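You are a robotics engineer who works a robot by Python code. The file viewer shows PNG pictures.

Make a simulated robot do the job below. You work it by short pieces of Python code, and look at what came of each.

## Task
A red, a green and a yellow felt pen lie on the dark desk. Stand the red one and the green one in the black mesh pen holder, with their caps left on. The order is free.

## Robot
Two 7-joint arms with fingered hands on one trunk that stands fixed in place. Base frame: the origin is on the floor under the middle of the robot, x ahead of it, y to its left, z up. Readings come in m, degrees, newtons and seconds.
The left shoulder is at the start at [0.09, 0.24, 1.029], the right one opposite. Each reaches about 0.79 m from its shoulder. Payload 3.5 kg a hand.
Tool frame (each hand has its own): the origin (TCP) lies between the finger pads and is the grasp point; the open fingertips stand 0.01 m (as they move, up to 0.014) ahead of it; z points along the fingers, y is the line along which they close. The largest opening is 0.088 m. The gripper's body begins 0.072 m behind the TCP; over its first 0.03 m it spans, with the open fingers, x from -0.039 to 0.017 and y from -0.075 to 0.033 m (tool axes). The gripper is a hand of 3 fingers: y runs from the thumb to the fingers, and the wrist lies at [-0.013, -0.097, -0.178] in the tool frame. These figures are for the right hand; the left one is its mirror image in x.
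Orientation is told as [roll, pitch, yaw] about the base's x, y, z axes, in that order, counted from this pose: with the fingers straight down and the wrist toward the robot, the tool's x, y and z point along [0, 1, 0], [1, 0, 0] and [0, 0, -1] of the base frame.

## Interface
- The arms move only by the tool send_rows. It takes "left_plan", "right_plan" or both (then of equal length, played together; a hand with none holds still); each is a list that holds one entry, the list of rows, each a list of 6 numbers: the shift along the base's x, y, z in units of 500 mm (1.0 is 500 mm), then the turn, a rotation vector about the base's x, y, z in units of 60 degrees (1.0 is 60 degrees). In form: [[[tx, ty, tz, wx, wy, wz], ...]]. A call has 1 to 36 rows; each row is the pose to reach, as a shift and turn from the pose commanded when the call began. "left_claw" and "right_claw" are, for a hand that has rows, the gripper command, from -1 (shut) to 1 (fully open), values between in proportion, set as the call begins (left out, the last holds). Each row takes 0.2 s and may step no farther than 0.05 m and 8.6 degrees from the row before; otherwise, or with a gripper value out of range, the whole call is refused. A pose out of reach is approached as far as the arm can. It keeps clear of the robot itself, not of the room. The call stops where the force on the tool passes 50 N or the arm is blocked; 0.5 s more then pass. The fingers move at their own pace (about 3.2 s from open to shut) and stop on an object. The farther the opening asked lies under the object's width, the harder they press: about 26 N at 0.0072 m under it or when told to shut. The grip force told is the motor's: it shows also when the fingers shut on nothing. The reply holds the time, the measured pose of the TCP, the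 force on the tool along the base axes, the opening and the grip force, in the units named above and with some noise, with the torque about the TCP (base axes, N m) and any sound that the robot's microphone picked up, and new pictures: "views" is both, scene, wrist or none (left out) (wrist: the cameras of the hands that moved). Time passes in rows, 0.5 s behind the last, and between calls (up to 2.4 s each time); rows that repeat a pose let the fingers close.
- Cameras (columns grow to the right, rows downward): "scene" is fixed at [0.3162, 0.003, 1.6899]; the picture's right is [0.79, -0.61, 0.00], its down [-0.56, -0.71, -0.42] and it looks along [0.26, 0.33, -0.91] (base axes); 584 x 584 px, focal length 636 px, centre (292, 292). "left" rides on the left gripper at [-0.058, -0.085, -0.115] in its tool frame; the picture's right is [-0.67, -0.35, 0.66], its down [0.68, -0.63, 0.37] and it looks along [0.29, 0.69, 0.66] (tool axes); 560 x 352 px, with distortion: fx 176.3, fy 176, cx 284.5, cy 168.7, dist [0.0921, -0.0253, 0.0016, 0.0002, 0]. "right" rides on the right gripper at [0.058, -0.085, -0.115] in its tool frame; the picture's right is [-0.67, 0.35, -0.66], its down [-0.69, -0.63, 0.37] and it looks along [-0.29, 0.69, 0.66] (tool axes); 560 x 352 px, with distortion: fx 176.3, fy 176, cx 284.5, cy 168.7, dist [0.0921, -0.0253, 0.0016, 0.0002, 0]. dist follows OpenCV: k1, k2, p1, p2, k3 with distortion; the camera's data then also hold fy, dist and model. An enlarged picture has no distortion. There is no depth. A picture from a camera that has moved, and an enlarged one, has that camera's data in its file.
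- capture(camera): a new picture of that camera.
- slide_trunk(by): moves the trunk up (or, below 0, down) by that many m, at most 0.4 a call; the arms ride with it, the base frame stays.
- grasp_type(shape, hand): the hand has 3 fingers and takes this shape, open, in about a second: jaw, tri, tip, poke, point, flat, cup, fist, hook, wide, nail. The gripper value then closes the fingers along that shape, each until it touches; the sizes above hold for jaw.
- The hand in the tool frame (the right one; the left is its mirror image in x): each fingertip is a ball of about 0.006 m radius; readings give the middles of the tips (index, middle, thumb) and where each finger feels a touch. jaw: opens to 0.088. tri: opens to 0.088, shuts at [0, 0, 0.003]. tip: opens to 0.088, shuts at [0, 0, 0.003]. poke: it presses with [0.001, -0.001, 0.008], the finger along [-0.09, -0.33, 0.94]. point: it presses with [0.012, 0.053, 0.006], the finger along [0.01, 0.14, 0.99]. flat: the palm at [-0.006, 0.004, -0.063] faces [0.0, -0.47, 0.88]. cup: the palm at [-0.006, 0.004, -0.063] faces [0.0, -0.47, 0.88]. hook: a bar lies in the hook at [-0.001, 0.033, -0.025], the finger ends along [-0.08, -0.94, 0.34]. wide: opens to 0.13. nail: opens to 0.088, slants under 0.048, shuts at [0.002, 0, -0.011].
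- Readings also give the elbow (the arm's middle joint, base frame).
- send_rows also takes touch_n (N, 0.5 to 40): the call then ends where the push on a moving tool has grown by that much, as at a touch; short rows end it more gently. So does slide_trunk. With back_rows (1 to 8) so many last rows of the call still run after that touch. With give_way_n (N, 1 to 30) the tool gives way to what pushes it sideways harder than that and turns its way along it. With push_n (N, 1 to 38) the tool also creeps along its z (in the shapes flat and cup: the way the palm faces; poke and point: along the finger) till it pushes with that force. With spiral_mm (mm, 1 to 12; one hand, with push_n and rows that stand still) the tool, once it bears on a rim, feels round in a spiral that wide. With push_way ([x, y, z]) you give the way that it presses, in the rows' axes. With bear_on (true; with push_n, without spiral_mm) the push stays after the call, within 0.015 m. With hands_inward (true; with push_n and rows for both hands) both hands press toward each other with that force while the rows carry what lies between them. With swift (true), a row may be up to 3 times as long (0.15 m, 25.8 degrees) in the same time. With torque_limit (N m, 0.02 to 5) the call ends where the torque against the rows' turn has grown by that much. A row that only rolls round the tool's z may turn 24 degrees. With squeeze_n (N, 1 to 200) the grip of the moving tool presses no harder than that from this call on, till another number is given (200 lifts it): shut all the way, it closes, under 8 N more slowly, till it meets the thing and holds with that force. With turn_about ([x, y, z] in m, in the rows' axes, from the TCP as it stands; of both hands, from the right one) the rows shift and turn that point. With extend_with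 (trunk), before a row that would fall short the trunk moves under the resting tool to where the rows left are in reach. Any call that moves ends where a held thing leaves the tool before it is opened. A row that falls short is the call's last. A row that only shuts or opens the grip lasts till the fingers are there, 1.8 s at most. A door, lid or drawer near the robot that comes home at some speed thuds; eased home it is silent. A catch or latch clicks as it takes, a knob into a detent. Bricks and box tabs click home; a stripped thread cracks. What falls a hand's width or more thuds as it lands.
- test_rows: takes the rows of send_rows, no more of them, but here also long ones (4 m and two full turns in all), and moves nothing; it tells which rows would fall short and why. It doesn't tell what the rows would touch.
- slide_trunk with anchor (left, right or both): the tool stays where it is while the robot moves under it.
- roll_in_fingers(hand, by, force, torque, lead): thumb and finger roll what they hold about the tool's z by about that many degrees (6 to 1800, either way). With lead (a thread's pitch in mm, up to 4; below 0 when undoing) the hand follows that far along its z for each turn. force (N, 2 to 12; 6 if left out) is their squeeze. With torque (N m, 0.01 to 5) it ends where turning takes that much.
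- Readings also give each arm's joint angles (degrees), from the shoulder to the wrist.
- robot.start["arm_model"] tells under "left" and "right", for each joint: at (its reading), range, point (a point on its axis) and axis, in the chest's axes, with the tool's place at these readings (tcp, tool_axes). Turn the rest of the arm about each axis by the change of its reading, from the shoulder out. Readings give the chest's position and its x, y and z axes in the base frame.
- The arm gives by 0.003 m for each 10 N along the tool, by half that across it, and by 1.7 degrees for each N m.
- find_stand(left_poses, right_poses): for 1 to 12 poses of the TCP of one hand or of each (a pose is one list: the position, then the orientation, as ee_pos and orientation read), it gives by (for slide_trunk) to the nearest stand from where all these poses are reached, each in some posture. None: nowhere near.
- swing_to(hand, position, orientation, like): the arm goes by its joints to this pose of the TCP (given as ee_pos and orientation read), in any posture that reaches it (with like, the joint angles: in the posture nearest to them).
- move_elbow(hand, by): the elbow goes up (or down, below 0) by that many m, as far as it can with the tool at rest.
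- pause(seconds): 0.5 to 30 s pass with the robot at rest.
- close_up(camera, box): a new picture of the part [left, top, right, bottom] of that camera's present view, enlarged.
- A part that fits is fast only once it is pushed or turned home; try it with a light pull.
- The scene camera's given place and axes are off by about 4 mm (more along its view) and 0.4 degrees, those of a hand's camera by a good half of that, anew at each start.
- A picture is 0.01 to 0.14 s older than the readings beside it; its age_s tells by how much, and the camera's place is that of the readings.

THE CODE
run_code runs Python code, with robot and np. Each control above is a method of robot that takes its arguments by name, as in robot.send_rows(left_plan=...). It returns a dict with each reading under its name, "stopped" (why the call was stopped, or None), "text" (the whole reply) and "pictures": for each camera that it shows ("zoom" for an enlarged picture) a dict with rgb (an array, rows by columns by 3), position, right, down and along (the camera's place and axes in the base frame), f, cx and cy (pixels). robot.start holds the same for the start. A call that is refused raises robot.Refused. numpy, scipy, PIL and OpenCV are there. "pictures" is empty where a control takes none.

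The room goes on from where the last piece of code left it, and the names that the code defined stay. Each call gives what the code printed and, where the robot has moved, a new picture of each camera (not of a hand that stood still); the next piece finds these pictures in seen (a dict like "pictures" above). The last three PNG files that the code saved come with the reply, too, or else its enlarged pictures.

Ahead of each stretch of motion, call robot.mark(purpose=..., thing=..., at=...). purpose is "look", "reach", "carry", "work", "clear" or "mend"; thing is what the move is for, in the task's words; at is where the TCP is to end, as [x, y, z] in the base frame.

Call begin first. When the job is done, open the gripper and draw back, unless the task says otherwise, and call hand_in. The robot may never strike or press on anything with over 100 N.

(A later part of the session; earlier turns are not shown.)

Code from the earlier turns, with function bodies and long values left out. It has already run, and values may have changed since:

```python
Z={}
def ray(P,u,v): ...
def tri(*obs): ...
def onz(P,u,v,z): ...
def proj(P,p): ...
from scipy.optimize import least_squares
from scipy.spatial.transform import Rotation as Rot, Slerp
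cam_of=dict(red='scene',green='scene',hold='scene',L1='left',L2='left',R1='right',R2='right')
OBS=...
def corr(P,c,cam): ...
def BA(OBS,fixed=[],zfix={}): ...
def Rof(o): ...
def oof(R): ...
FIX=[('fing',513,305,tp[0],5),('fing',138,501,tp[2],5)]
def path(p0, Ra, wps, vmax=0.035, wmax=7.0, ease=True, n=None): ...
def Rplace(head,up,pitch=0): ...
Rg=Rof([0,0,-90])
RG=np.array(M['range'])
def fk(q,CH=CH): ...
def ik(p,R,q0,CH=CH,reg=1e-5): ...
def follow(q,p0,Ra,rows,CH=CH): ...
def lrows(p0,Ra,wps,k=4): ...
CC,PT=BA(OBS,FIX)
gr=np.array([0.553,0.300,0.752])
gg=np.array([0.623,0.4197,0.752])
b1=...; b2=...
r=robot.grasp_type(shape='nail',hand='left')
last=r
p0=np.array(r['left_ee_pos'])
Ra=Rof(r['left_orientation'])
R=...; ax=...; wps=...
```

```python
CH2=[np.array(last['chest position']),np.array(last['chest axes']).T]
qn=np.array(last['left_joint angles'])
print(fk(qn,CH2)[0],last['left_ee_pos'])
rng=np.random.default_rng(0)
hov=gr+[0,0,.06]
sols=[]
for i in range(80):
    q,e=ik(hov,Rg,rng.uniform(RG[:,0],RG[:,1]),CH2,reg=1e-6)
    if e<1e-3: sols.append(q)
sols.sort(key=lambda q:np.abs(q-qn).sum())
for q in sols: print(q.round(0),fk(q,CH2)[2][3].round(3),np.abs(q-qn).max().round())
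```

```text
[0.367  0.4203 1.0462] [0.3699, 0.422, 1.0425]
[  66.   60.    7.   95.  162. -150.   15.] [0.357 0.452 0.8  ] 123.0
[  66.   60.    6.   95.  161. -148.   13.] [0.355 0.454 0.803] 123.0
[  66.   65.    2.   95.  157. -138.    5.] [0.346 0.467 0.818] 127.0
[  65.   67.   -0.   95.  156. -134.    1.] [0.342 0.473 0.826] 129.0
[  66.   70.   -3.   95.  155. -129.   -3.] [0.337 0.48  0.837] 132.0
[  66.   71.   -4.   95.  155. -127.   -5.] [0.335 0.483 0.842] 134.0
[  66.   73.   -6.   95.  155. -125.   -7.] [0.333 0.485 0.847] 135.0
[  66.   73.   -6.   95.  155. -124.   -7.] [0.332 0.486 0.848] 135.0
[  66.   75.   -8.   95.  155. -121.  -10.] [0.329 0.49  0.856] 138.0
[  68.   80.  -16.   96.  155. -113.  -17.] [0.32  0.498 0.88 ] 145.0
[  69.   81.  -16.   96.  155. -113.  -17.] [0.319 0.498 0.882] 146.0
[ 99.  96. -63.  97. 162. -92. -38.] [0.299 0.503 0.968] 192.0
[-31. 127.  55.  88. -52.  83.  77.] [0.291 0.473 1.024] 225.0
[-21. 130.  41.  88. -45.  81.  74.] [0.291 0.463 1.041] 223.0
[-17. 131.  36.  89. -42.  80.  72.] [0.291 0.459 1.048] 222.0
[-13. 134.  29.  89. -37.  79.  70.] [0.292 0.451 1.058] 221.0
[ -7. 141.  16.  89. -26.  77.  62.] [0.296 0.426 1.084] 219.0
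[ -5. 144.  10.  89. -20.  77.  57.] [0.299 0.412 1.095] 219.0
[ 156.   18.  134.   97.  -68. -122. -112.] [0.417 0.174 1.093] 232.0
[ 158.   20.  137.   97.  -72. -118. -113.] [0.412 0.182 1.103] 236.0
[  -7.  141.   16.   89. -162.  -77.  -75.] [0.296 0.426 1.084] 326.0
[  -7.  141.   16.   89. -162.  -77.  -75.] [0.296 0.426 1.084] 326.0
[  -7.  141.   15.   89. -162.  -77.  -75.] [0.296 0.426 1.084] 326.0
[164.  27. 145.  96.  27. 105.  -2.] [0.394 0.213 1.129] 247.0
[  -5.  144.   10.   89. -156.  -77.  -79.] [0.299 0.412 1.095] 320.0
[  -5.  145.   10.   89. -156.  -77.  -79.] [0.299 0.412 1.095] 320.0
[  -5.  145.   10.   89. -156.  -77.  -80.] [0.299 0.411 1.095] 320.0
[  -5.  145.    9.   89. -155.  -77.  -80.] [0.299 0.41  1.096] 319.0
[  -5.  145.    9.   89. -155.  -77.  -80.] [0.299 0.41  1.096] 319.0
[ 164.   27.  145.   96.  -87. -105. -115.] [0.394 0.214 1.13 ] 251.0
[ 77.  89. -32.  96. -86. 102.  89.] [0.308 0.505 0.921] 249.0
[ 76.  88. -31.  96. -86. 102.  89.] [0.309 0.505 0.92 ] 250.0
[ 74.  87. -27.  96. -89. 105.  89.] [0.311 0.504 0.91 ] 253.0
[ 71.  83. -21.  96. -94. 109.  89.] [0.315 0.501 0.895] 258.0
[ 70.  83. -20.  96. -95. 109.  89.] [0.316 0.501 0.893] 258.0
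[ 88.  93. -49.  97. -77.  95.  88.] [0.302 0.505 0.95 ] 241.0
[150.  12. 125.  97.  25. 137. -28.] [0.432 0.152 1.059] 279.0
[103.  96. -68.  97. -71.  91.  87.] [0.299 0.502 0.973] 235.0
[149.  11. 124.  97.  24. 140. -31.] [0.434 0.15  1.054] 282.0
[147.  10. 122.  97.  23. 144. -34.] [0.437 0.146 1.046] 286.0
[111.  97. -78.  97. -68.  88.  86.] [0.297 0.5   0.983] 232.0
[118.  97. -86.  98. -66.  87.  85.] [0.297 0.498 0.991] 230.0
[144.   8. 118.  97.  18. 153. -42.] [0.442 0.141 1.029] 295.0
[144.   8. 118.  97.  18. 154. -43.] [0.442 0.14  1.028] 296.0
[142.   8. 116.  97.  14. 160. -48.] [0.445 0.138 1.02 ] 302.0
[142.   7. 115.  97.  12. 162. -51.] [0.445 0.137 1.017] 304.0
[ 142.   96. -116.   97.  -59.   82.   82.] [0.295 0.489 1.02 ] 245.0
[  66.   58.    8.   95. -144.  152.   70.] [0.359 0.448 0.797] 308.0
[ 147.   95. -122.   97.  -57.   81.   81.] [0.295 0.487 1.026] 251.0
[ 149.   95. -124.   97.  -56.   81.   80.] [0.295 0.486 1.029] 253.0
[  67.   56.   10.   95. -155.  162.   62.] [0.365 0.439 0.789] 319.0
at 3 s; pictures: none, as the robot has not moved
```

```python
def ik2(p,R,q0,CH,zel=0.88):
    def f(q):
        a,b,pts=fk(q,CH)
        m=np.minimum(q-RG[:,0],RG[:,1]-q)
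        return np.r_[a-p,0.2*Rot.from_matrix(b@R.T).as_rotvec(),2e-5*(q-q0),1e-4*np.maximum(0,15-m),0.01*max(0,zel-pts[3,2])]
    r=least_squares(f,np.clip(q0,RG[:,0]+.2,RG[:,1]-.2),bounds=(RG[:,0],RG[:,1]),max_nfev=40)
    return r.x,np.linalg.norm(r.fun[:6])
def follow2(q,wps,CH):
    for (pa,Ra_),(pb,Rb) in zip(wps[:-1],wps[1:]):
        worst=0;mm=999;jump=0;ez=9
        for r in path(pa,Ra_,[(pb,Rb)],ease=False):
            q2,e=ik2(pa+0.5*np.array(r[:3]),Rot.from_rotvec(np.radians(60)*np.array(r[3:])).as_matrix()@Ra_,q,CH)
            jump=max(jump,np.abs(q2-q).max());q=q2;worst=max(worst,e);mm=min(mm,np.minimum(q-RG[:,0],RG[:,1]-q).min())
        print('  ',pb,q.round(0),'err',round(worst,4),'marg',round(mm),'jump',round(jump),fk(q,CH)[2][3].round(2))
for q0 in ([69,81,-16,96,155,-113,-17.],[71,83,-21,96,-94,109,89.]):
  for head in (15,-15):
    R=Rplace(head,1,15);ax=R[:,0]
    wps=[(hov,Rg),(gr-[0,0,.012],Rg),(gr+[0,0,.08],Rg),(b1+.25*ax,R),(b1+.12*ax,R),(b1+.2*ax-.05*R[:,2],R),(gg+[0,0,.05],Rg),(gg-[0,0,.012],Rg),(gg+[0,0,.08],Rg),(b2+.25*ax,R),(b2+.12*ax,R)]
    print(q0,head);follow2(np.array(q0),wps,CH2)
```

```text
[69, 81, -16, 96, 155, -113, -17.0] 15
   [0.553 0.3   0.74 ] [  61.   81.  -21.   98.  147. -100.  -30.] err 0.0 marg 12 jump 6 [0.3  0.5  0.87]
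   [0.553 0.3   0.832] [  71.   80.  -14.   94.  158. -118.  -12.] err 0.0 marg 6 jump 7 [0.33 0.49 0.88]
   [0.7925 0.1787 0.9945] [ 95.  53. -23.  90.  65. -67. -39.] err 0.0 marg 14 jump 9 [0.44 0.38 0.87]
   [0.76   0.17   0.8689] [ 85.  65. -42. 106.  43. -49. -15.] err 0.0 marg 38 jump 7 [0.39 0.44 0.86]
   [0.7333 0.1629 0.9591] [ 97.  69. -42. 109.  59. -60. -14.] err 0.0 marg 35 jump 5 [0.4  0.44 0.91]
   [0.623  0.4197 0.802 ] [  83.   72.  -20.   55.  161. -143.  -25.] err 0.0001 marg 3 jump 19 [0.37 0.46 0.89]
   [0.623  0.4197 0.74  ] [  74.   68.  -12.   57.  151. -138.  -32.] err 0.0 marg 8 jump 7 [0.36 0.46 0.84]
   [0.623  0.4197 0.832 ] [  87.   73.  -20.   54.  164. -147.  -19.] err 0.0038 marg 0 jump 6 [0.37 0.46 0.9 ]
   [0.7955 0.2137 0.9945] [ 92.  55. -19.  89.  69. -66. -45.] err 0.0 marg 9 jump 10 [0.43 0.39 0.87]
   [0.763  0.205  0.8689] [ 81.  69. -38. 105.  47. -44. -22.] err 0.0 marg 39 jump 8 [0.38 0.45 0.86]
[69, 81, -16, 96, 155, -113, -17.0] -15
   [0.553 0.3   0.74 ] [  61.   81.  -21.   98.  147. -100.  -30.] err 0.0 marg 12 jump 6 [0.3  0.5  0.87]
   [0.553 0.3   0.832] [  71.   80.  -14.   94.  158. -118.  -12.] err 0.0 marg 6 jump 7 [0.33 0.49 0.88]
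   [0.7925 0.1453 0.9945] [ 96.  48. -14.  74. 107. -69. -84.] err 0.0 marg 12 jump 10 [0.45 0.36 0.87]
   [0.76   0.154  0.8689] [ 82.  65. -36.  90. 116. -36. -99.] err 0.0 marg 48 jump 9 [0.39 0.44 0.85]
   [0.7333 0.1611 0.9591] [ 92.  73. -37.  94. 119. -41. -87.] err 0.0 marg 45 jump 4 [0.38 0.45 0.91]
   [0.623  0.4197 0.802 ] [  83.   71.  -18.   55.  161. -145.  -23.] err 0.0001 marg 3 jump 16 [0.37 0.46 0.88]
   [0.623  0.4197 0.74  ] [  74.   67.  -12.   57.  151. -138.  -31.] err 0.0 marg 8 jump 6 [0.36 0.46 0.84]
   [0.623  0.4197 0.832 ] [  87.   73.  -20.   54.  164. -147.  -19.] err 0.0038 marg 0 jump 5 [0.37 0.46 0.9 ]
   [0.7955 0.1803 0.9945] [ 94.  46.  -4.  71. 106. -79. -85.] err 0.0 marg 6 jump 9 [0.45 0.36 0.86]
   [0.763  0.189  0.8689] [  78.   66.  -30.   88.  123.  -42. -105.] err 0.0 marg 41 jump 10 [0.38 0.45 0.85]
[71, 83, -21, 96, -94, 109, 89.0] 15
   [0.553 0.3   0.74 ] [ 62.  82. -23.  98. -92.  98.  89.] err 0.0 marg 46 jump 4 [0.3  0.51 0.87]
   [0.553 0.3   0.832] [ 75.  85. -24.  95. -92. 110.  89.] err 0.0 marg 47 jump 5 [0.32 0.5  0.91]
   [0.7925 0.1787 0.9945] [  97.   57.  -29.   90. -148.   63.  110.] err 0.0 marg 16 jump 6 [0.43 0.39 0.89]
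   [0.76   0.17   0.8689] [  84.   64.  -41.  106. -162.   50.  137.] err 0.0001 marg 2 jump 9 [0.39 0.43 0.86]
   [0.7333 0.1629 0.9591] [ 102.   73.  -49.  109. -152.   56.  140.] err 0.0001 marg 5 jump 6 [0.39 0.44 0.93]
   [0.623  0.4197 0.802 ] [100.  83. -62.  56. -91. 120.  51.] err 0.0 marg 25 jump 13 [0.35 0.47 0.94]
   [0.623  0.4197 0.74  ] [ 91.  82. -60.  58. -86. 111.  53.] err 0.0 marg 49 jump 5 [0.35 0.48 0.92]
   [0.623  0.4197 0.832 ] [105.  83. -64.  54. -94. 125.  49.] err 0.0 marg 39 jump 5 [0.36 0.47 0.96]
   [0.7955 0.2137 0.9945] [ 103.   69.  -44.   90. -134.   49.  117.] err 0.0 marg 30 jump 10 [0.4  0.43 0.93]
   [0.763  0.205  0.8689] [  81.   69.  -38.  105. -156.   44.  135.] err 0.0001 marg 8 jump 6 [0.38 0.45 0.86]
[71, 83, -21, 96, -94, 109, 89.0] -15
   [0.553 0.3   0.74 ] [ 62.  82. -23.  98. -92.  98.  89.] err 0.0 marg 46 jump 4 [0.3  0.51 0.87]
   [0.553 0.3   0.832] [ 75.  85. -24.  95. -92. 110.  89.] err 0.0 marg 47 jump 5 [0.32 0.5  0.91]
   [0.7925 0.1453 0.9945] [  97.   52.  -19.   74. -106.   65.   59.] err 0.0 marg 50 jump 7 [0.44 0.37 0.88]
   [0.76   0.154  0.8689] [ 82.  65. -35.  90. -84.  37.  62.] err 0.0 marg 54 jump 8 [0.39 0.44 0.85]
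   [0.7333 0.1611 0.9591] [ 91.  73. -36.  94. -84.  42.  72.] err 0.0 marg 50 jump 4 [0.38 0.45 0.91]
   [0.623  0.4197 0.802 ] [100.  83. -62.  56. -91. 120.  51.] err 0.0 marg 44 jump 9 [0.35 0.47 0.94]
   [0.623  0.4197 0.74  ] [ 91.  82. -60.  58. -86. 111.  53.] err 0.0 marg 49 jump 5 [0.35 0.48 0.92]
   [0.623  0.4197 0.832 ] [105.  83. -64.  54. -94. 125.  49.] err 0.0 marg 39 jump 5 [0.36 0.47 0.96]
   [0.7955 0.1803 0.9945] [101.  63. -35.  71. -84.  56.  54.] err 0.0 marg 47 jump 8 [0.42 0.41 0.92]
   [0.763  0.189  0.8689] [ 81.  69. -35.  88. -72.  38.  52.] err 0.0 marg 56 jump 6 [0.38 0.45 0.86]
at 3 s; pictures: none, as the robot has not moved
```

```python
hov=gr+[0,0,.07]
for q0 in ([71,80,-14,94,158,-118,-12.],[71,83,-21,96,-94,109,89.]):
    q1,e=ik2(hov,Rg,np.array(q0),CH2);print(q1,e)
    for t in np.linspace(0,1,9):
        p,R_,pts=fk(qn+(q1-qn)*t,CH2);print(p.round(3),oof(R_).round(0),pts[3].round(2),pts[5].round(2))
```

```text
[  68.9358   78.1123  -12.3577   94.9525  156.1936 -118.2849  -12.1884] 2.668276143963822e-05
[0.367 0.42  1.046] [ 0. -0.  0.] [0.14 0.53 0.99] [0.27 0.43 1.22]
[0.377 0.438 1.016] [-1.  2. -7.] [0.14 0.54 0.96] [0.29 0.46 1.2 ]
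[0.393 0.448 0.983] [ -3.   4. -16.] [0.15 0.54 0.94] [0.32 0.49 1.17]
[0.415 0.448 0.948] [ -5.   4. -26.] [0.16 0.54 0.91] [0.35 0.51 1.13]
[0.442 0.438 0.914] [ -6.   3. -38.] [0.19 0.54 0.89] [0.39 0.52 1.09]
[0.472 0.416 0.883] [ -7.   1. -50.] [0.22 0.53 0.87] [0.44 0.51 1.06]
[0.502 0.383 0.857] [ -6.  -0. -63.] [0.25 0.53 0.87] [0.48 0.48 1.03]
[0.53  0.343 0.837] [ -3.  -1. -77.] [0.29 0.51 0.86] [0.53 0.45 1.01]
[0.553 0.3   0.822] [  0.   0. -90.] [0.33 0.49 0.87] [0.57 0.4  1.  ]
[ 72.3008  83.8146 -21.1372  95.186  -94.2236 110.2861  89.1834] 5.453744001551699e-07
[0.367 0.42  1.046] [ 0. -0.  0.] [0.14 0.53 0.99] [0.27 0.43 1.22]
[0.449 0.44  1.065] [-22. -14.  23.] [0.14 0.54 0.97] [0.3  0.46 1.2 ]
[0.524 0.484 1.111] [-44. -30.  43.] [0.15 0.54 0.94] [0.33 0.48 1.16]
[0.566 0.507 1.165] [-67. -48.  60.] [0.17 0.54 0.92] [0.37 0.5  1.13]
[0.583 0.47  1.192] [-91. -70.  74.] [0.2  0.54 0.9 ] [0.41 0.5  1.1 ]
[0.593 0.38  1.158] [  83.  -86. -115.] [0.23 0.53 0.89] [0.45 0.49 1.06]
[0.595 0.292 1.053] [ 48. -59. -98.] [0.26 0.53 0.89] [0.49 0.47 1.04]
[0.581 0.264 0.918] [ 23. -30. -93.] [0.29 0.51 0.89] [0.53 0.44 1.02]
[0.553 0.3   0.822] [  0.  -0. -90.] [0.32 0.5  0.9 ] [0.57 0.4  1.  ]
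at 3 s; pictures: none, as the robot has not moved
```

```python
r=robot.swing_to(hand='left',position=[float(x) for x in hov],orientation=[0,0,-90],like=[69,78,-12.4,95,156,-118,-12]);print(r['text']);last=r
p0=np.array(r['left_ee_pos']);Ra=Rof(r['left_orientation'])
for head in (15,0,-15):
    R=Rplace(head,1,15);ax=R[:,0]
    wps=[(gr-[0,0,.012],Rg),(gr+[0,0,.05],Rg),(b1+.25*ax,R),(b1+.12*ax,R),(b1+.2*ax-.05*R[:,2],R),(gg+[0,0,.04],Rg),(gg-[0,0,.012],Rg),(gg+[0,0,.04],Rg),(b2+.25*ax,R),(b2+.12*ax,R)]
    print(head,ax,robot.test_rows(left_plan=[lrows(p0,Ra,wps,3)])['text'])
```

```text
time: 6.7
left_ee_pos: [0.5545, 0.3013, 0.8213]
left_orientation: [0.2, 0.2, -90.0]
left_wrist_force: [-0.1, 0.8, -0.3]
left_wrist_torque: [-0.05, 0.01, -0.02]
left_width: 0.0859
left_gripper_force: 0.1
left_shape: nail
left_fingertips: [[-0.0006, 0.0487, 0.0024], [0.0071, -0.0029, -0.0393], [0.0003, -0.05, 0.0007]]
left_joint angles: [69.1, 79.7, -13.4, 95.9, 156.5, -116.5, -13.3]
left_elbow: [0.3211, 0.4977, 0.8818]
right_ee_pos: [0.467, -0.0109, 0.9985]
right_orientation: [0.1, 0.0, 0.0]
right_wrist_force: [0.3, 0.2, 0.4]
right_wrist_torque: [0.02, -0.01, -0.02]
right_width: 0.0878
right_gripper_force: 0.0
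right_shape: jaw
right_fingertips: [[0.0053, 0.0494, 0.0024], [-0.0096, 0.0497, 0.0029], [0.0004, -0.0508, 0.0017]]
right_joint angles: [166.3, 55.3, -84.7, 111.7, -111.8, 110.4, -125.1]
right_elbow: [0.3504, -0.3115, 1.1586]
trunk travel left (down, up): [-0.024, 0.43]
chest position: [0.1155, 0.0002, 0.9149]
chest axes: [[0.8837, -0.0006, -0.4681], [0.0, 1.0, -0.0012], [0.4681, 0.0011, 0.8837]]
15 [0.25   0.067  0.9659] every row is in reach
left fingertips at the last pose, as now bent (base frame): [[0.776, 0.158, 0.869], [0.725, 0.197, 0.887], [0.75, 0.252, 0.869]]
0 [0.2588 0.     0.9659] every row is in reach
left fingertips at the last pose, as now bent (base frame): [[0.764, 0.148, 0.869], [0.726, 0.199, 0.887], [0.764, 0.246, 0.869]]
-15 [ 0.25   -0.067   0.9659] every row is in reach
left fingertips at the last pose, as now bent (base frame): [[0.751, 0.141, 0.869], [0.727, 0.2, 0.887], [0.776, 0.236, 0.869]]
at 7 s; pictures: scene, left
```

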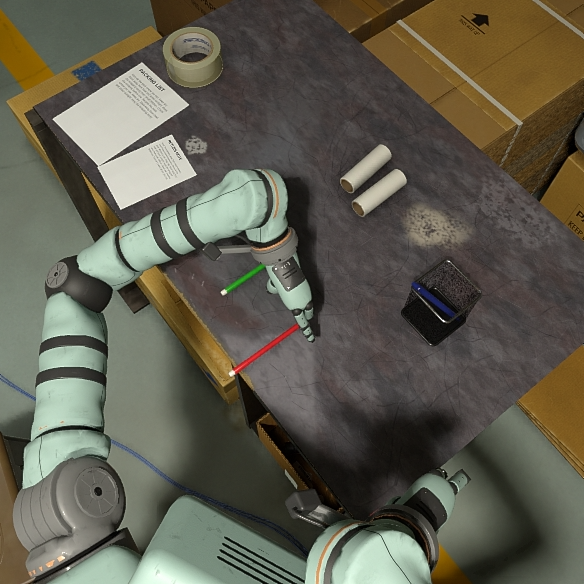

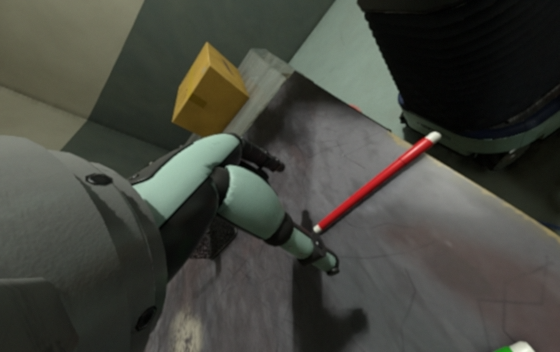

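```python
def zoom(n,c,b):
    r=robot.close_up(camera=c,box=b); Z[n]=r['pictures']['zoom'];cam_of[n]=c;return corr(Z[n],CC[c],0)
P=zoom('L3','left',[290,115,460,285])
for n in ('red far','red seam','red cap'):print(n,proj(P,PT[n]))
P=zoom('S3','scene',[250,270,340,360])
for t in last['left_fingertips']:print(proj(P,p0+Ra@t))
```

```text
red far [169.176  235.9458]
red seam [339.7478  96.934 ]
red cap [399.767   47.2585]
[400.6288 436.2439]
[287.1625 176.8409]
[138.5305 120.2885]
at 7 s; pictures: 084_zoom.png, 085_zoom.png
```

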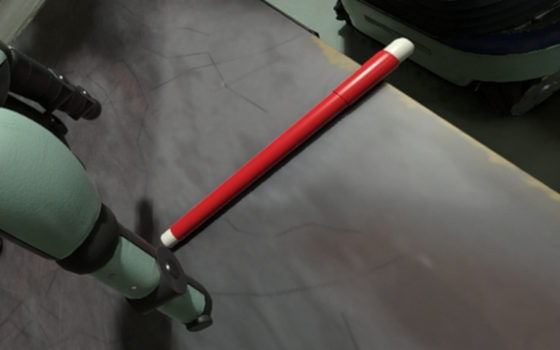

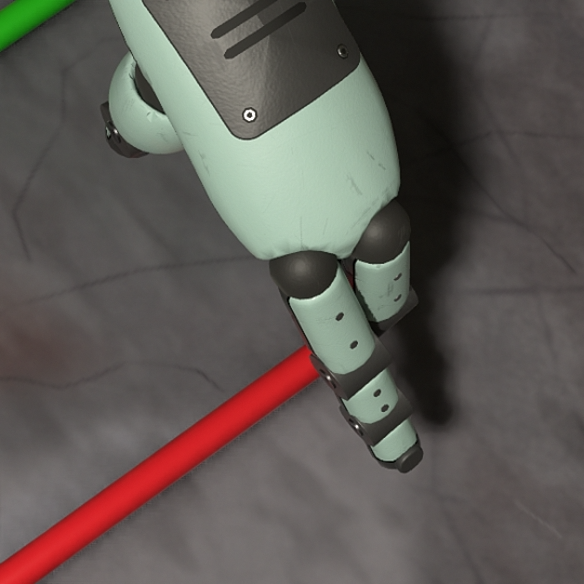

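```python
OBS['red far'].append(('L3',169,239));OBS['red seam'].append(('L3',342,98));OBS['red cap'].append(('L3',400,49))
CC,PT=BA(OBS,FIX)
d=PT['red far']-PT['red cap'];d/=np.linalg.norm(d)
gr=PT['red far']-0.024*d;print(gr,d)
CMD=[hov.copy(),Rg.copy()]
def go(wps,claw=None,vmax=0.035,wmax=7.0,n=None,ease=True,hold=0,**kw):
    global last
    rows=path(CMD[0],CMD[1],wps,vmax,wmax,ease,n);rows+=[rows[-1]]*hold
    if claw is not None:kw['left_claw']=claw
    r=robot.send_rows(left_plan=[rows],**kw);last=r
    if r['stopped'] or 'push_n' in kw: CMD[0]=np.array(r['left_ee_pos']);CMD[1]=Rof(r['left_orientation'])
    else: CMD[0]=np.array(wps[-1][0],float);CMD[1]=wps[-1][1]
    print(len(rows),'rows; stopped:',r['stopped']);print('\n'.join(l for l in r['text'].split('\n') if not l.startswith(('right_','chest','trunk'))))
    return r
cl=lambda w:-1+2*w/0.088
go([(gr+[0,0,.016],Rg)],claw=cl(0.021),n=11)
P=zoom('L4','left',[260,150,380,270]);print(proj(P,gr),[proj(P,np.array(last['left_ee_pos'])+Rof(last['left_orientation'])@t) for t in last['left_fingertips']])
P=zoom('S4','scene',[260,295,325,360])
```

```text
cost 15.733443491996518 cams [ 0.3 -0.8  0.5  1.3  1.   0.5 -0.5  0.1  1.2 -0.2 -0.9  0.3  0.2  0.3
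 -1.   0.1 -0.5 -0.7]
red far [0.5771 0.3004 0.7526] [0.0011 0.0009 0.0027]
red cap [0.4382 0.3006 0.7537] [0.0008 0.0008 0.0025]
green far [0.647  0.4199 0.753 ] [0.0017 0.0016 0.0037]
green cap [0.5089 0.4205 0.7525] [0.0011 0.0014 0.0033]
red seam [0.4684 0.3007 0.7532] [0.0008 0.0008 0.0026]
FL [0.7839 0.2167 0.8451] [0.0022 0.0012 0.003 ]
FR [0.7859 0.1438 0.8436] [0.0023 0.0013 0.003 ]
NR [0.7138 0.1438 0.8459] [0.0019 0.0012 0.0029]
NL [0.7136 0.216  0.8455] [0.0018 0.001  0.0028]
bNR [0.7143 0.1445 0.7504] [0.0019 0.0013 0.0035]
bNL [0.7155 0.2169 0.7494] [0.0019 0.0011 0.0034]
blue top [0.7153 0.2164 0.8532] [0.0018 0.001  0.0028]
blue tip [0.7763 0.148  0.7532] [0.0023 0.0013 0.0036]
[0.5531 0.3004 0.7528] [ 1.     -0.0014 -0.0085]
11 rows; stopped: None
time: 9.1
left_ee_pos: [0.553, 0.2997, 0.7691]
left_orientation: [-0.1, 0.1, -89.9]
left_wrist_force: [-0.2, 0.1, 0.3]
left_wrist_torque: [-0.01, -0.02, -0.02]
left_width: 0.0211
left_gripper_force: 0.1
left_shape: nail
left_fingertips: [[-0.0023, 0.0161, -0.0094], [0.0071, -0.0029, -0.0393], [-0.002, -0.0165, -0.0118]]
left_joint angles: [60.6, 76.4, -10.7, 97.8, 149.4, -112.0, -18.7]
left_elbow: [0.3118, 0.4992, 0.8495]
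left joints allow a turn about the tool's z of: [20.0, -140.0]
[233.9818 165.0436] [array([164.1407,  95.6434]), array([ 79.1466, 136.9834]), array([200.2678, 182.8678])]
at 9 s; pictures: scene, left, 087_zoom.png, 088_zoom.png
```

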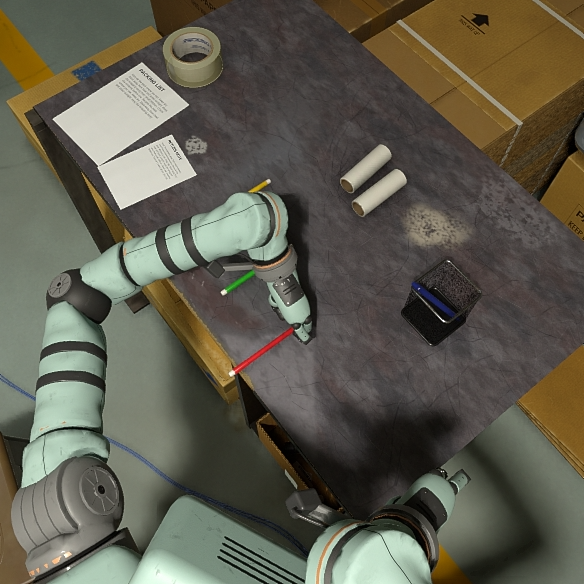

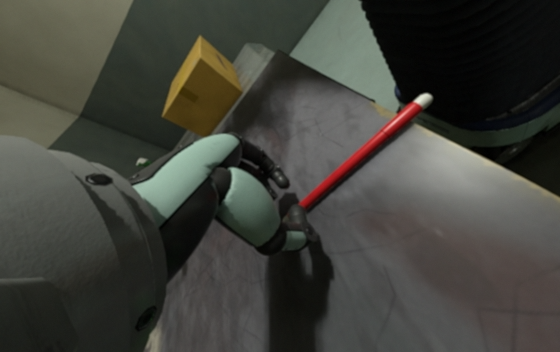

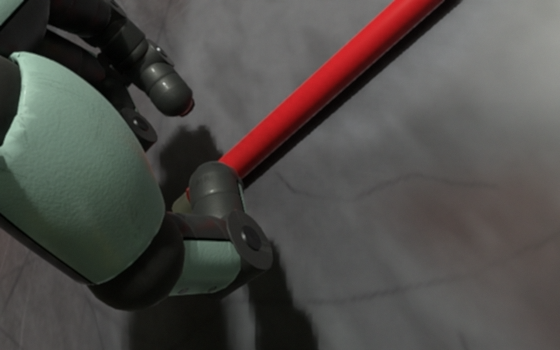

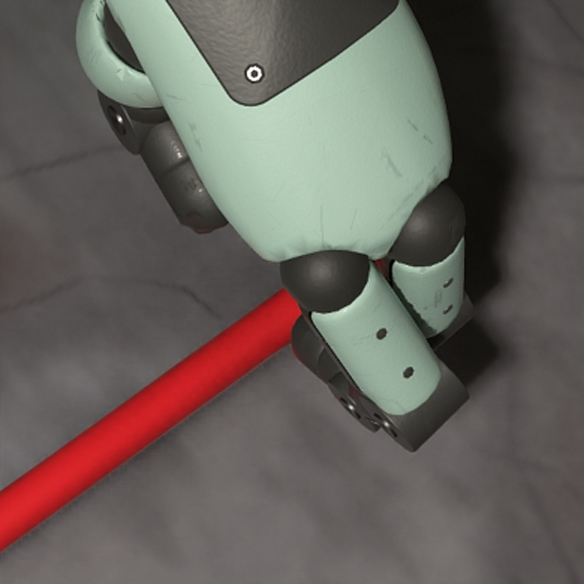

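```python
go([([gr[0]+.001,gr[1],0.749],Rg)],n=4,touch_n=3)
def still(n,claw=None,**kw):
    return go([(CMD[0],CMD[1])],claw=claw,n=n,ease=False,**kw)
r=still(4,push_n=3)
```

```text
4 rows; stopped: None
time: 10.4
left_ee_pos: [0.5556, 0.3002, 0.7496]
left_orientation: [-0.1, 0.1, -89.9]
left_wrist_force: [-0.7, -0.7, 0.4]
left_wrist_torque: [-0.01, -0.01, -0.01]
left_width: 0.0207
left_gripper_force: 0.1
left_shape: nail
left_fingertips: [[-0.0018, 0.0168, -0.0103], [0.0071, -0.0029, -0.0393], [-0.0022, -0.017, -0.0111]]
left_joint angles: [58.5, 74.5, -10.5, 97.6, 146.5, -110.7, -20.6]
left_elbow: [0.3119, 0.4966, 0.8398]
left joints allow a turn about the tool's z of: [20.0, -140.0]
4 rows; stopped: None
time: 11.7
left_ee_pos: [0.5543, 0.3001, 0.7462]
left_orientation: [-0.1, 0.1, -89.9]
left_wrist_force: [-1.2, 0.2, 1.2]
left_mean force: [0.01, -0.03, 0.13]
left_wrist_torque: [-0.02, -0.01, -0.03]
left_width: 0.0209
left_gripper_force: 0.2
left_shape: nail
left_fingertips: [[-0.0025, 0.0161, -0.0116], [0.0071, -0.0029, -0.0393], [-0.0022, -0.017, -0.0111]]
left_touch: [[-0.0043, 0.013, -0.0039], -, -]
left_joint angles: [58.0, 74.2, -10.3, 97.7, 146.0, -110.4, -21.0]
left_elbow: [0.3103, 0.4969, 0.8358]
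left joints allow a turn about the tool's z of: [20.0, -140.0]
at 12 s; pictures: scene, left
```

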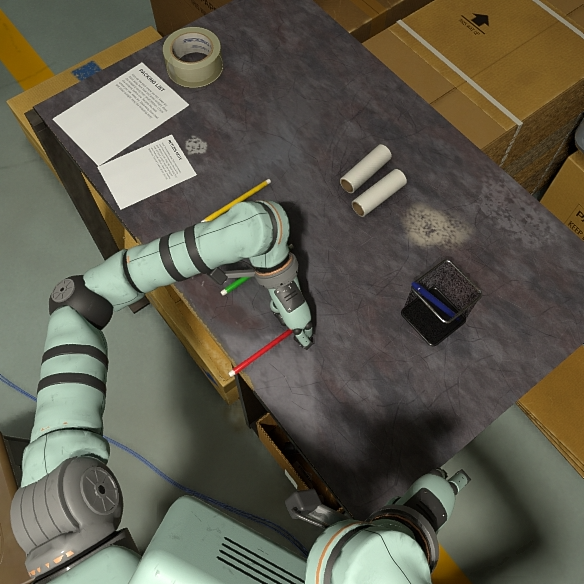

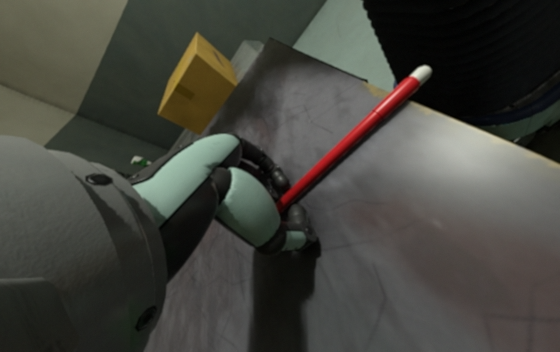

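```python
r=still(2,push_n=3)
r=still(6,claw=-1,squeeze_n=5,push_n=3)
P=zoom('L5','left',[250,150,350,250])
```

```text
2 rows; stopped: None
time: 12.3
left_ee_pos: [0.5542, 0.3002, 0.7457]
left_orientation: [0.0, 0.1, -89.9]
left_wrist_force: [0.9, -0.8, 3.4]
left_mean force: [0.17, -0.5, 1.96]
left_wrist_torque: [-0.02, 0.01, 0.02]
left_width: 0.0214
left_gripper_force: 0.0
left_shape: nail
left_fingertips: [[-0.0025, 0.0161, -0.0116], [0.0071, -0.0029, -0.0393], [-0.0026, -0.0171, -0.0123]]
left_touch: [[-0.0047, 0.0131, -0.0046], -, [-0.0007, -0.0154, -0.0052]]
left_joint angles: [57.8, 74.2, -10.2, 97.7, 145.9, -110.4, -21.1]
left_elbow: [0.3102, 0.4982, 0.8365]
left joints allow a turn about the tool's z of: [20.0, -140.0]
6 rows; stopped: None
time: 14.8
left_ee_pos: [0.5543, 0.3001, 0.7457]
left_orientation: [-0.1, 0.1, -89.9]
left_wrist_force: [-0.6, -0.4, 2.8]
left_mean force: [-0.33, -0.01, 2.71]
left_wrist_torque: [0.02, 0.03, 0.01]
left_width: 0.0046
left_gripper_force: 5.6
left_shape: nail
left_fingertips: [[-0.002, 0.0062, -0.0115], [0.0074, -0.0022, -0.0486], [-0.0015, -0.0103, -0.0128]]
left_touch: [[-0.003, 0.0045, -0.0082], -, [-0.0019, -0.0055, -0.0101]]
left_joint angles: [58.0, 74.2, -10.4, 97.6, 145.9, -110.4, -21.1]
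left_elbow: [0.3116, 0.4951, 0.833]
left joints allow a turn about the tool's z of: [20.0, -140.0]
at 15 s; pictures: scene, left, 095_zoom.png
```

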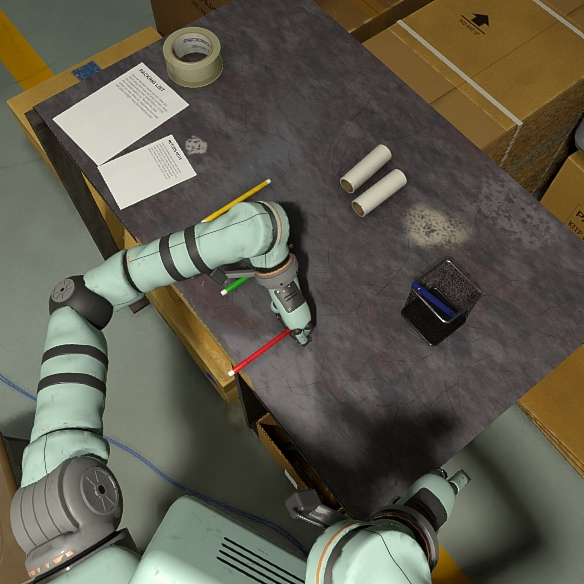

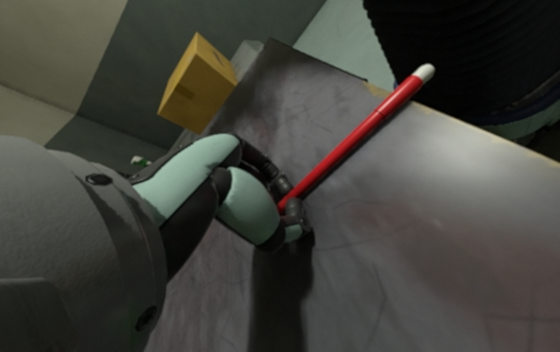

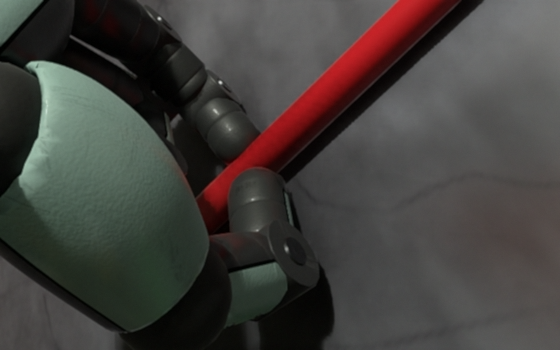

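```python
robot.mark(purpose='carry',thing='red felt pen',at=[0.768,0.162,0.872])
gp_red=CMD[0].copy()
r=go([(CMD[0]+[0,0,.04],Rg)],n=5,ease=False)
P=zoom('L6','left',[260,50,450,240])
P=zoom('S6','scene',[215,290,325,400])
```

```text
5 rows; stopped: None
time: 16.2
left_ee_pos: [0.5555, 0.3006, 0.7828]
left_orientation: [-0.1, 0.2, -89.9]
left_wrist_force: [-0.3, 0.2, 0.5]
left_wrist_torque: [-0.02, 0.0, -0.01]
left_width: 0.0039
left_gripper_force: 4.7
left_shape: nail
left_fingertips: [[-0.002, 0.0062, -0.0115], [0.0074, -0.0022, -0.0486], [-0.0015, -0.0103, -0.0128]]
left_touch: [[-0.0015, 0.0017, -0.0099], -, [-0.0013, -0.0047, -0.0098]]
left_joint angles: [63.6, 77.5, -12.3, 97.0, 151.2, -112.6, -17.7]
left_elbow: [0.3152, 0.4949, 0.8601]
left joints allow a turn about the tool's z of: [10.0, -140.0]
at 16 s; pictures: scene, left, 098_zoom.png, 099_zoom.png
```

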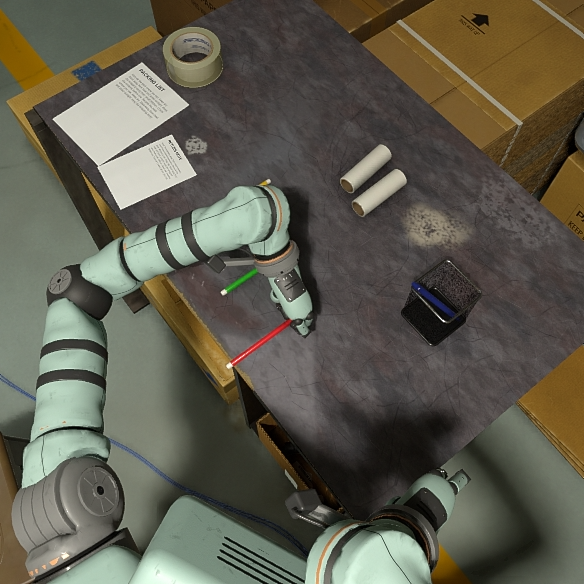

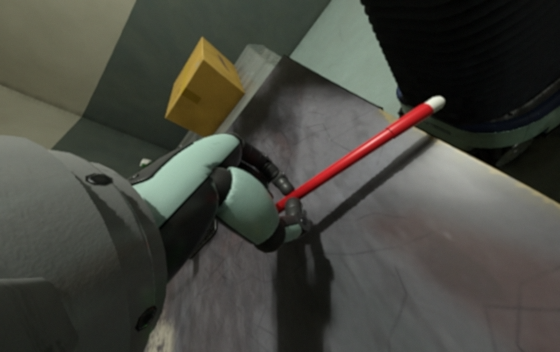

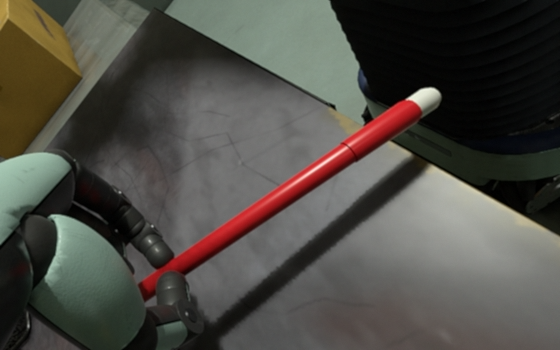

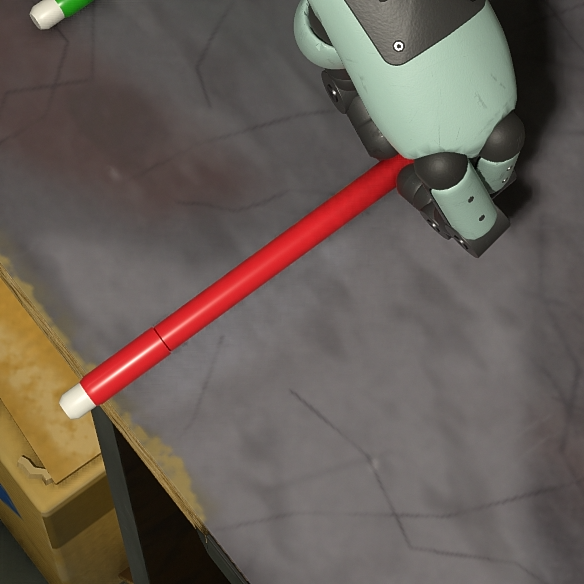

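```python
cz=lambda n:corr(Z[n],CC[cam_of[n]],0)
def pose(): return np.array(last['left_ee_pos']),Rof(last['left_orientation'])
p,Rn=pose()
c,e=tri((cz('L6'),425,101),(cz('S6'),77,401));sm,e2=tri((cz('L6'),350,151),(cz('S6'),163,339))
print(c,e,sm,e2);ct=Rn.T@(c-p);st=Rn.T@(sm-p);pin=np.array([-.0015,-.0017,-.009])
for a in (ct,st):print(a,(a-pin)/np.linalg.norm(a-pin),np.linalg.norm(a-pin))
```

```text
[0.4405 0.3078 0.7704] [0. 0.] [0.4698 0.306  0.776 ] [0.0002 0.0002]
[-0.1149 -0.0073  0.0126] [-0.9812 -0.0488  0.1867] 0.11562395118793907
[-0.0857 -0.0056  0.007 ] [-0.9814 -0.0451  0.1864] 0.08578741698563978
at 16 s; pictures: none, as the robot has not moved
```

```python
u=(ct-pin)/np.linalg.norm(ct-pin);Lp=np.linalg.norm(ct-pin)+.006
def Rfor(u,ax,head=0):
    R=Rplace(head,1,20);a=R@u;b=-ax
    k=np.cross(a,b);return Rot.from_rotvec(k/np.linalg.norm(k)*np.arccos(a@b)).as_matrix()@R
ax=np.array([np.sin(np.radians(13)),0,np.cos(np.radians(13))]);b1=np.array([.729,.159,.753])
Rp=Rfor(u,ax);tip=pin+Lp*u
ph=b1+.125*ax-Rp@tip
def mid(Ra_,Rb,t):return Slerp([0,1],Rot.from_matrix([Ra_,Rb]))(t).as_matrix()
wps=[(np.array([.655,.24,.925]),mid(Rg,Rp,.45)),(ph,Rp)]
def show(wps,tip,**k):
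    rows=path(CMD[0],CMD[1],wps,**k)
    for r_ in rows:
        p=CMD[0]+.5*np.array(r_[:3]);R_=Rot.from_rotvec(np.radians(60)*np.array(r_[3:])).as_matrix()@CMD[1]
        print(p.round(3),(p+R_@tip).round(3))
    print(robot.test_rows(left_plan=[rows])['text'])
show(wps+[(b1-Rp@tip,Rp)],tip,vmax=.03);print(oof(Rp))
```

```text
[0.559 0.298 0.795] [0.438 0.305 0.778]
[0.568 0.292 0.815] [0.449 0.299 0.79 ]
[0.582 0.283 0.839] [0.465 0.29  0.806]
[0.597 0.275 0.862] [0.483 0.281 0.819]
[0.613 0.265 0.883] [0.503 0.271 0.832]
[0.63  0.255 0.902] [0.524 0.261 0.842]
[0.648 0.244 0.919] [0.547 0.25  0.85 ]
[0.667 0.233 0.934] [0.574 0.237 0.856]
[0.694 0.217 0.948] [0.608 0.221 0.861]
[0.723 0.199 0.962] [0.647 0.203 0.867]
[0.752 0.182 0.975] [0.686 0.185 0.872]
[0.776 0.168 0.984] [0.721 0.17  0.876]
[0.79  0.159 0.99 ] [0.747 0.161 0.876]
[0.793 0.157 0.99 ] [0.757 0.159 0.874]
[0.792 0.157 0.976] [0.756 0.159 0.86 ]
[0.789 0.157 0.95 ] [0.753 0.159 0.834]
[0.781 0.157 0.915] [0.745 0.159 0.798]
[0.771 0.157 0.884] [0.735 0.159 0.768]
[0.765 0.157 0.869] [0.729 0.159 0.753]
every row is in reach
left fingertips at the last pose, as now bent (base frame): [[0.754, 0.152, 0.87], [0.725, 0.16, 0.893], [0.754, 0.168, 0.87]]
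[ 66.2104  -2.7057 -89.2802]
at 16 s; pictures: scene
```

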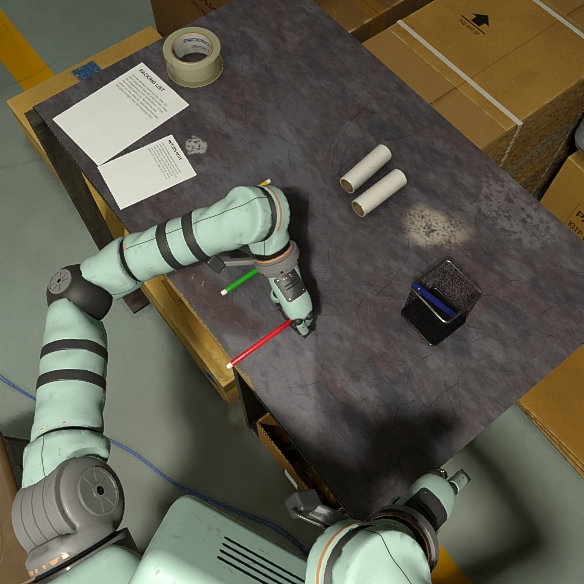

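```python
r=go(wps,vmax=.03)
p,Rn=pose()
P=zoom('L7','left',[290,30,500,240]);print(proj(P,p+Rn@ct))
P=zoom('S7','scene',[395,190,555,350]);print(proj(P,p+Rn@ct))
```

```text
14 rows; stopped: None
time: 19.5
left_ee_pos: [0.7945, 0.1583, 0.9899]
left_orientation: [66.4, -2.7, -89.4]
left_wrist_force: [0.0, 0.2, 0.3]
left_wrist_torque: [0.02, 0.01, -0.01]
left_width: 0.0034
left_gripper_force: 4.7
left_shape: nail
left_fingertips: [[-0.002, 0.0062, -0.0115], [0.0074, -0.0022, -0.0486], [-0.0022, -0.0089, -0.0122]]
left_touch: [[-0.0022, 0.0026, -0.0088], -, [-0.0016, -0.0052, -0.0099]]
left_joint angles: [95.0, 42.2, -6.7, 80.5, 84.5, -80.9, -55.5]
left_elbow: [0.451, 0.3355, 0.8612]
left joints allow a turn about the tool's z of: [200.0, -100.0]
[341.1447 121.5641]
[263.0538 351.6973]
at 19 s; pictures: scene, left, 104_zoom.png, 105_zoom.png
```

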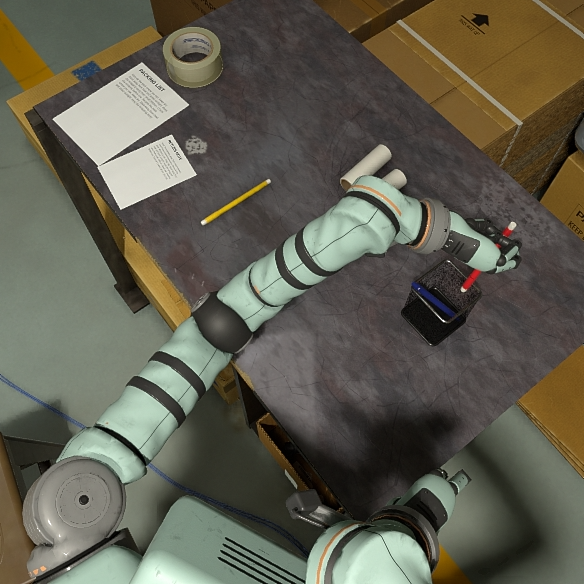

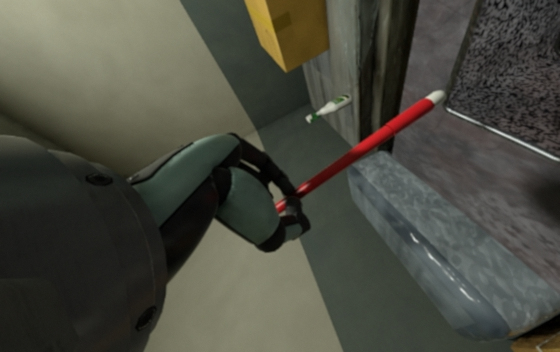

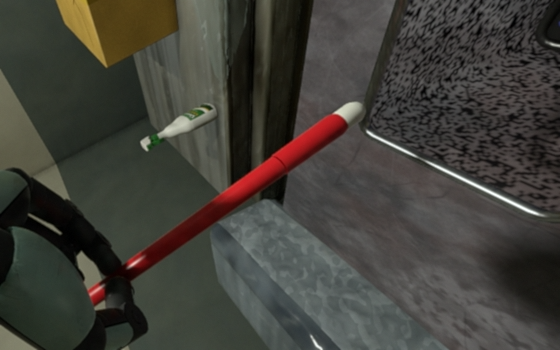

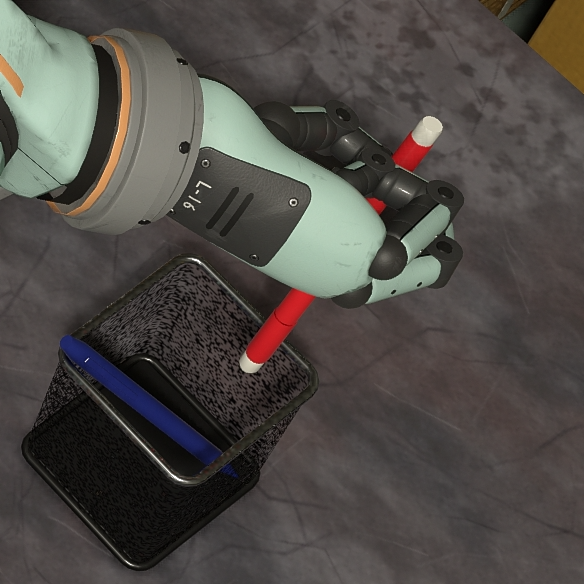

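```python
c,e=tri((cz('L7'),349,114),(cz('S7'),251,363));sm,e2=tri((cz('L7'),280,163),(cz('S7'),283,319))
print(c,e,sm,e2);ct=Rn.T@(c-p);st=Rn.T@(sm-p)
for a in (ct,st):print(a,(a-pin)/np.linalg.norm(a-pin),np.linalg.norm(a-pin))
print('FR',proj(cz('L7'),PT['FR']),'FL',proj(cz('L7'),PT['FL']))
print(tri((cz('L7'),366,126),(cz('hold'),508,250)))
u=(ct-pin)/np.linalg.norm(ct-pin);Lp=np.linalg.norm(ct-pin)+.006;tip=pin+Lp*u;print('axis',-Rn@u,'tip',p+Rn@tip)
CH2=[np.array(last['chest position']),np.array(last['chest axes']).T]
qn=np.array(last['left_joint angles'])
q,e=follow(qn,p,Rn,path(p,Rn,[(b1-Rn@tip,Rn)]),CH2);print(q,e,fk(q,CH2)[2])
```

```text
[0.7558 0.1605 0.8769] [0.0015 0.0015] [0.7627 0.161  0.9061] [0.0016 0.0016]
[-0.1188 -0.008   0.0097] [-0.9861 -0.0527  0.1575] 0.1189907704614939
[-0.0893 -0.0069  0.0044] [-0.9869 -0.0589  0.1504] 0.08892483866869613
FR [366.7447 119.4916] FL [569.1284 208.5698]
(array([0.7876, 0.1445, 0.8436]), array([0.0014, 0.0014]))
axis [ 0.2505 -0.0045  0.9681] tip [0.7543 0.1606 0.871 ]
[ 75.3567  39.3955  -4.7954  94.166   77.3286 -71.8806 -58.9087] 3.4639974303212065e-07 [[0.1475 0.1726 0.8979]
 [0.1712 0.2356 0.9016]
 [0.2382 0.2745 0.8551]
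 [0.4136 0.3549 0.7655]
 [0.4919 0.3312 0.8154]
 [0.6103 0.2557 0.95  ]
 [0.6508 0.2223 0.934 ]]
at 19 s; pictures: none, as the robot has not moved
```

```python
r=robot.move_elbow(hand='left',by=0.09);last=r;print(r['text'])
p,Rn=pose();qn=np.array(last['left_joint angles'])
CH2=[np.array(last['chest position']),np.array(last['chest axes']).T]
q,e=follow(qn,p,Rn,path(p,Rn,[(b1-Rn@tip,Rn)]),CH2);print(q,e,fk(q,CH2)[2])
```

```text
time: 20.8
left_ee_pos: [0.7942, 0.1592, 0.9898]
left_orientation: [66.5, -2.8, -89.3]
left_wrist_force: [-0.5, -0.2, 1.1]
left_wrist_torque: [0.01, -0.01, 0.04]
left_width: 0.0034
left_gripper_force: 5.2
left_shape: nail
left_fingertips: [[-0.002, 0.0062, -0.0115], [0.0074, -0.0022, -0.0486], [-0.0022, -0.0089, -0.0122]]
left_touch: [[-0.0025, 0.0016, -0.0092], -, [-0.0021, -0.0058, -0.0109]]
left_joint angles: [108.8, 65.4, -46.9, 81.4, 100.1, -49.6, -56.5]
left_elbow: [0.4192, 0.4092, 0.9488]
right_ee_pos: [0.4672, -0.0114, 0.9973]
right_orientation: [0.1, 0.0, 0.1]
right_wrist_force: [0.2, 0.7, 0.3]
right_wrist_torque: [0.03, -0.02, 0.01]
right_width: 0.0878
right_gripper_force: 0.1
right_shape: jaw
right_fingertips: [[0.0053, 0.0494, 0.0024], [-0.0096, 0.0497, 0.0029], [0.0004, -0.0508, 0.0017]]
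right_joint angles: [166.8, 55.3, -84.7, 111.5, -111.7, 110.7, -125.4]
right_elbow: [0.3488, -0.3111, 1.1514]
trunk travel left (down, up): [-0.024, 0.43]
chest position: [0.1154, 0.0007, 0.9127]
chest axes: [[0.8819, -0.0003, -0.4715], [-0.0001, 1.0, -0.0007], [0.4715, 0.0007, 0.8819]]
[ 92.028   68.911  -47.5239  95.3506  82.3813 -34.6436 -50.1649] 7.566486436186488e-07 [[0.1477 0.1722 0.8961]
 [0.1746 0.2335 0.9042]
 [0.2347 0.3007 0.8982]
 [0.3963 0.4388 0.8903]
 [0.4789 0.3937 0.9084]
 [0.6097 0.2559 0.9496]
 [0.6504 0.2225 0.9338]]
at 21 s; pictures: scene
```

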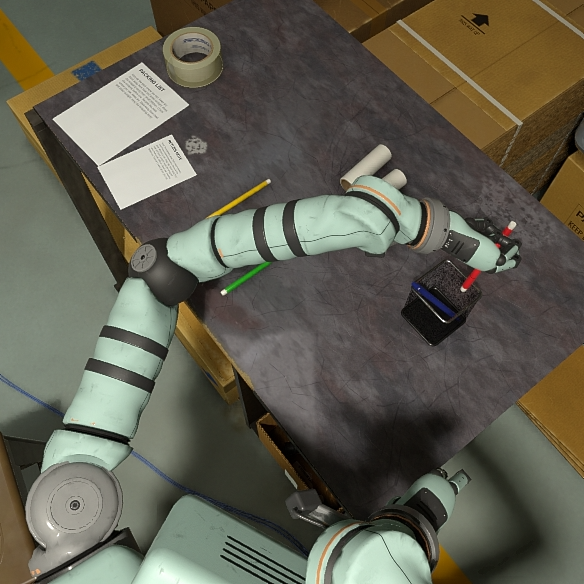

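```python
CMD[0],CMD[1]=p.copy(),Rn.copy()
pe=np.array([.729,.1595,.755])-Rn@tip;print(pe)
r=go([(pe,Rn)],vmax=.016)
p,Rn=pose()
P=zoom('L8','left',[260,50,470,260]);print(proj(P,p+Rn@ct))
P=zoom('S8','scene',[390,235,510,355]);print(proj(P,p+Rn@ct))
```

```text
[0.769  0.1575 0.8739]
10 rows; stopped: None
time: 23.1
left_ee_pos: [0.7686, 0.1562, 0.8743]
left_orientation: [66.5, -2.7, -89.5]
left_wrist_force: [-0.2, 0.0, 0.5]
left_wrist_torque: [0.0, -0.01, 0.03]
left_width: 0.0034
left_gripper_force: 4.9
left_shape: nail
left_fingertips: [[-0.0029, 0.0064, -0.0095], [0.0074, -0.0022, -0.0486], [-0.0022, -0.0089, -0.0122]]
left_touch: [[-0.0022, 0.0014, -0.0083], -, [-0.0021, -0.0045, -0.0097]]
left_joint angles: [92.5, 69.1, -48.0, 96.0, 81.6, -34.8, -48.8]
left_elbow: [0.3958, 0.4381, 0.8963]
left joints allow a turn about the tool's z of: [260.0, -110.0]
[400.6529  79.6843]
[220.2948 464.5408]
at 23 s; pictures: scene, left, 110_zoom.png, 111_zoom.png
```

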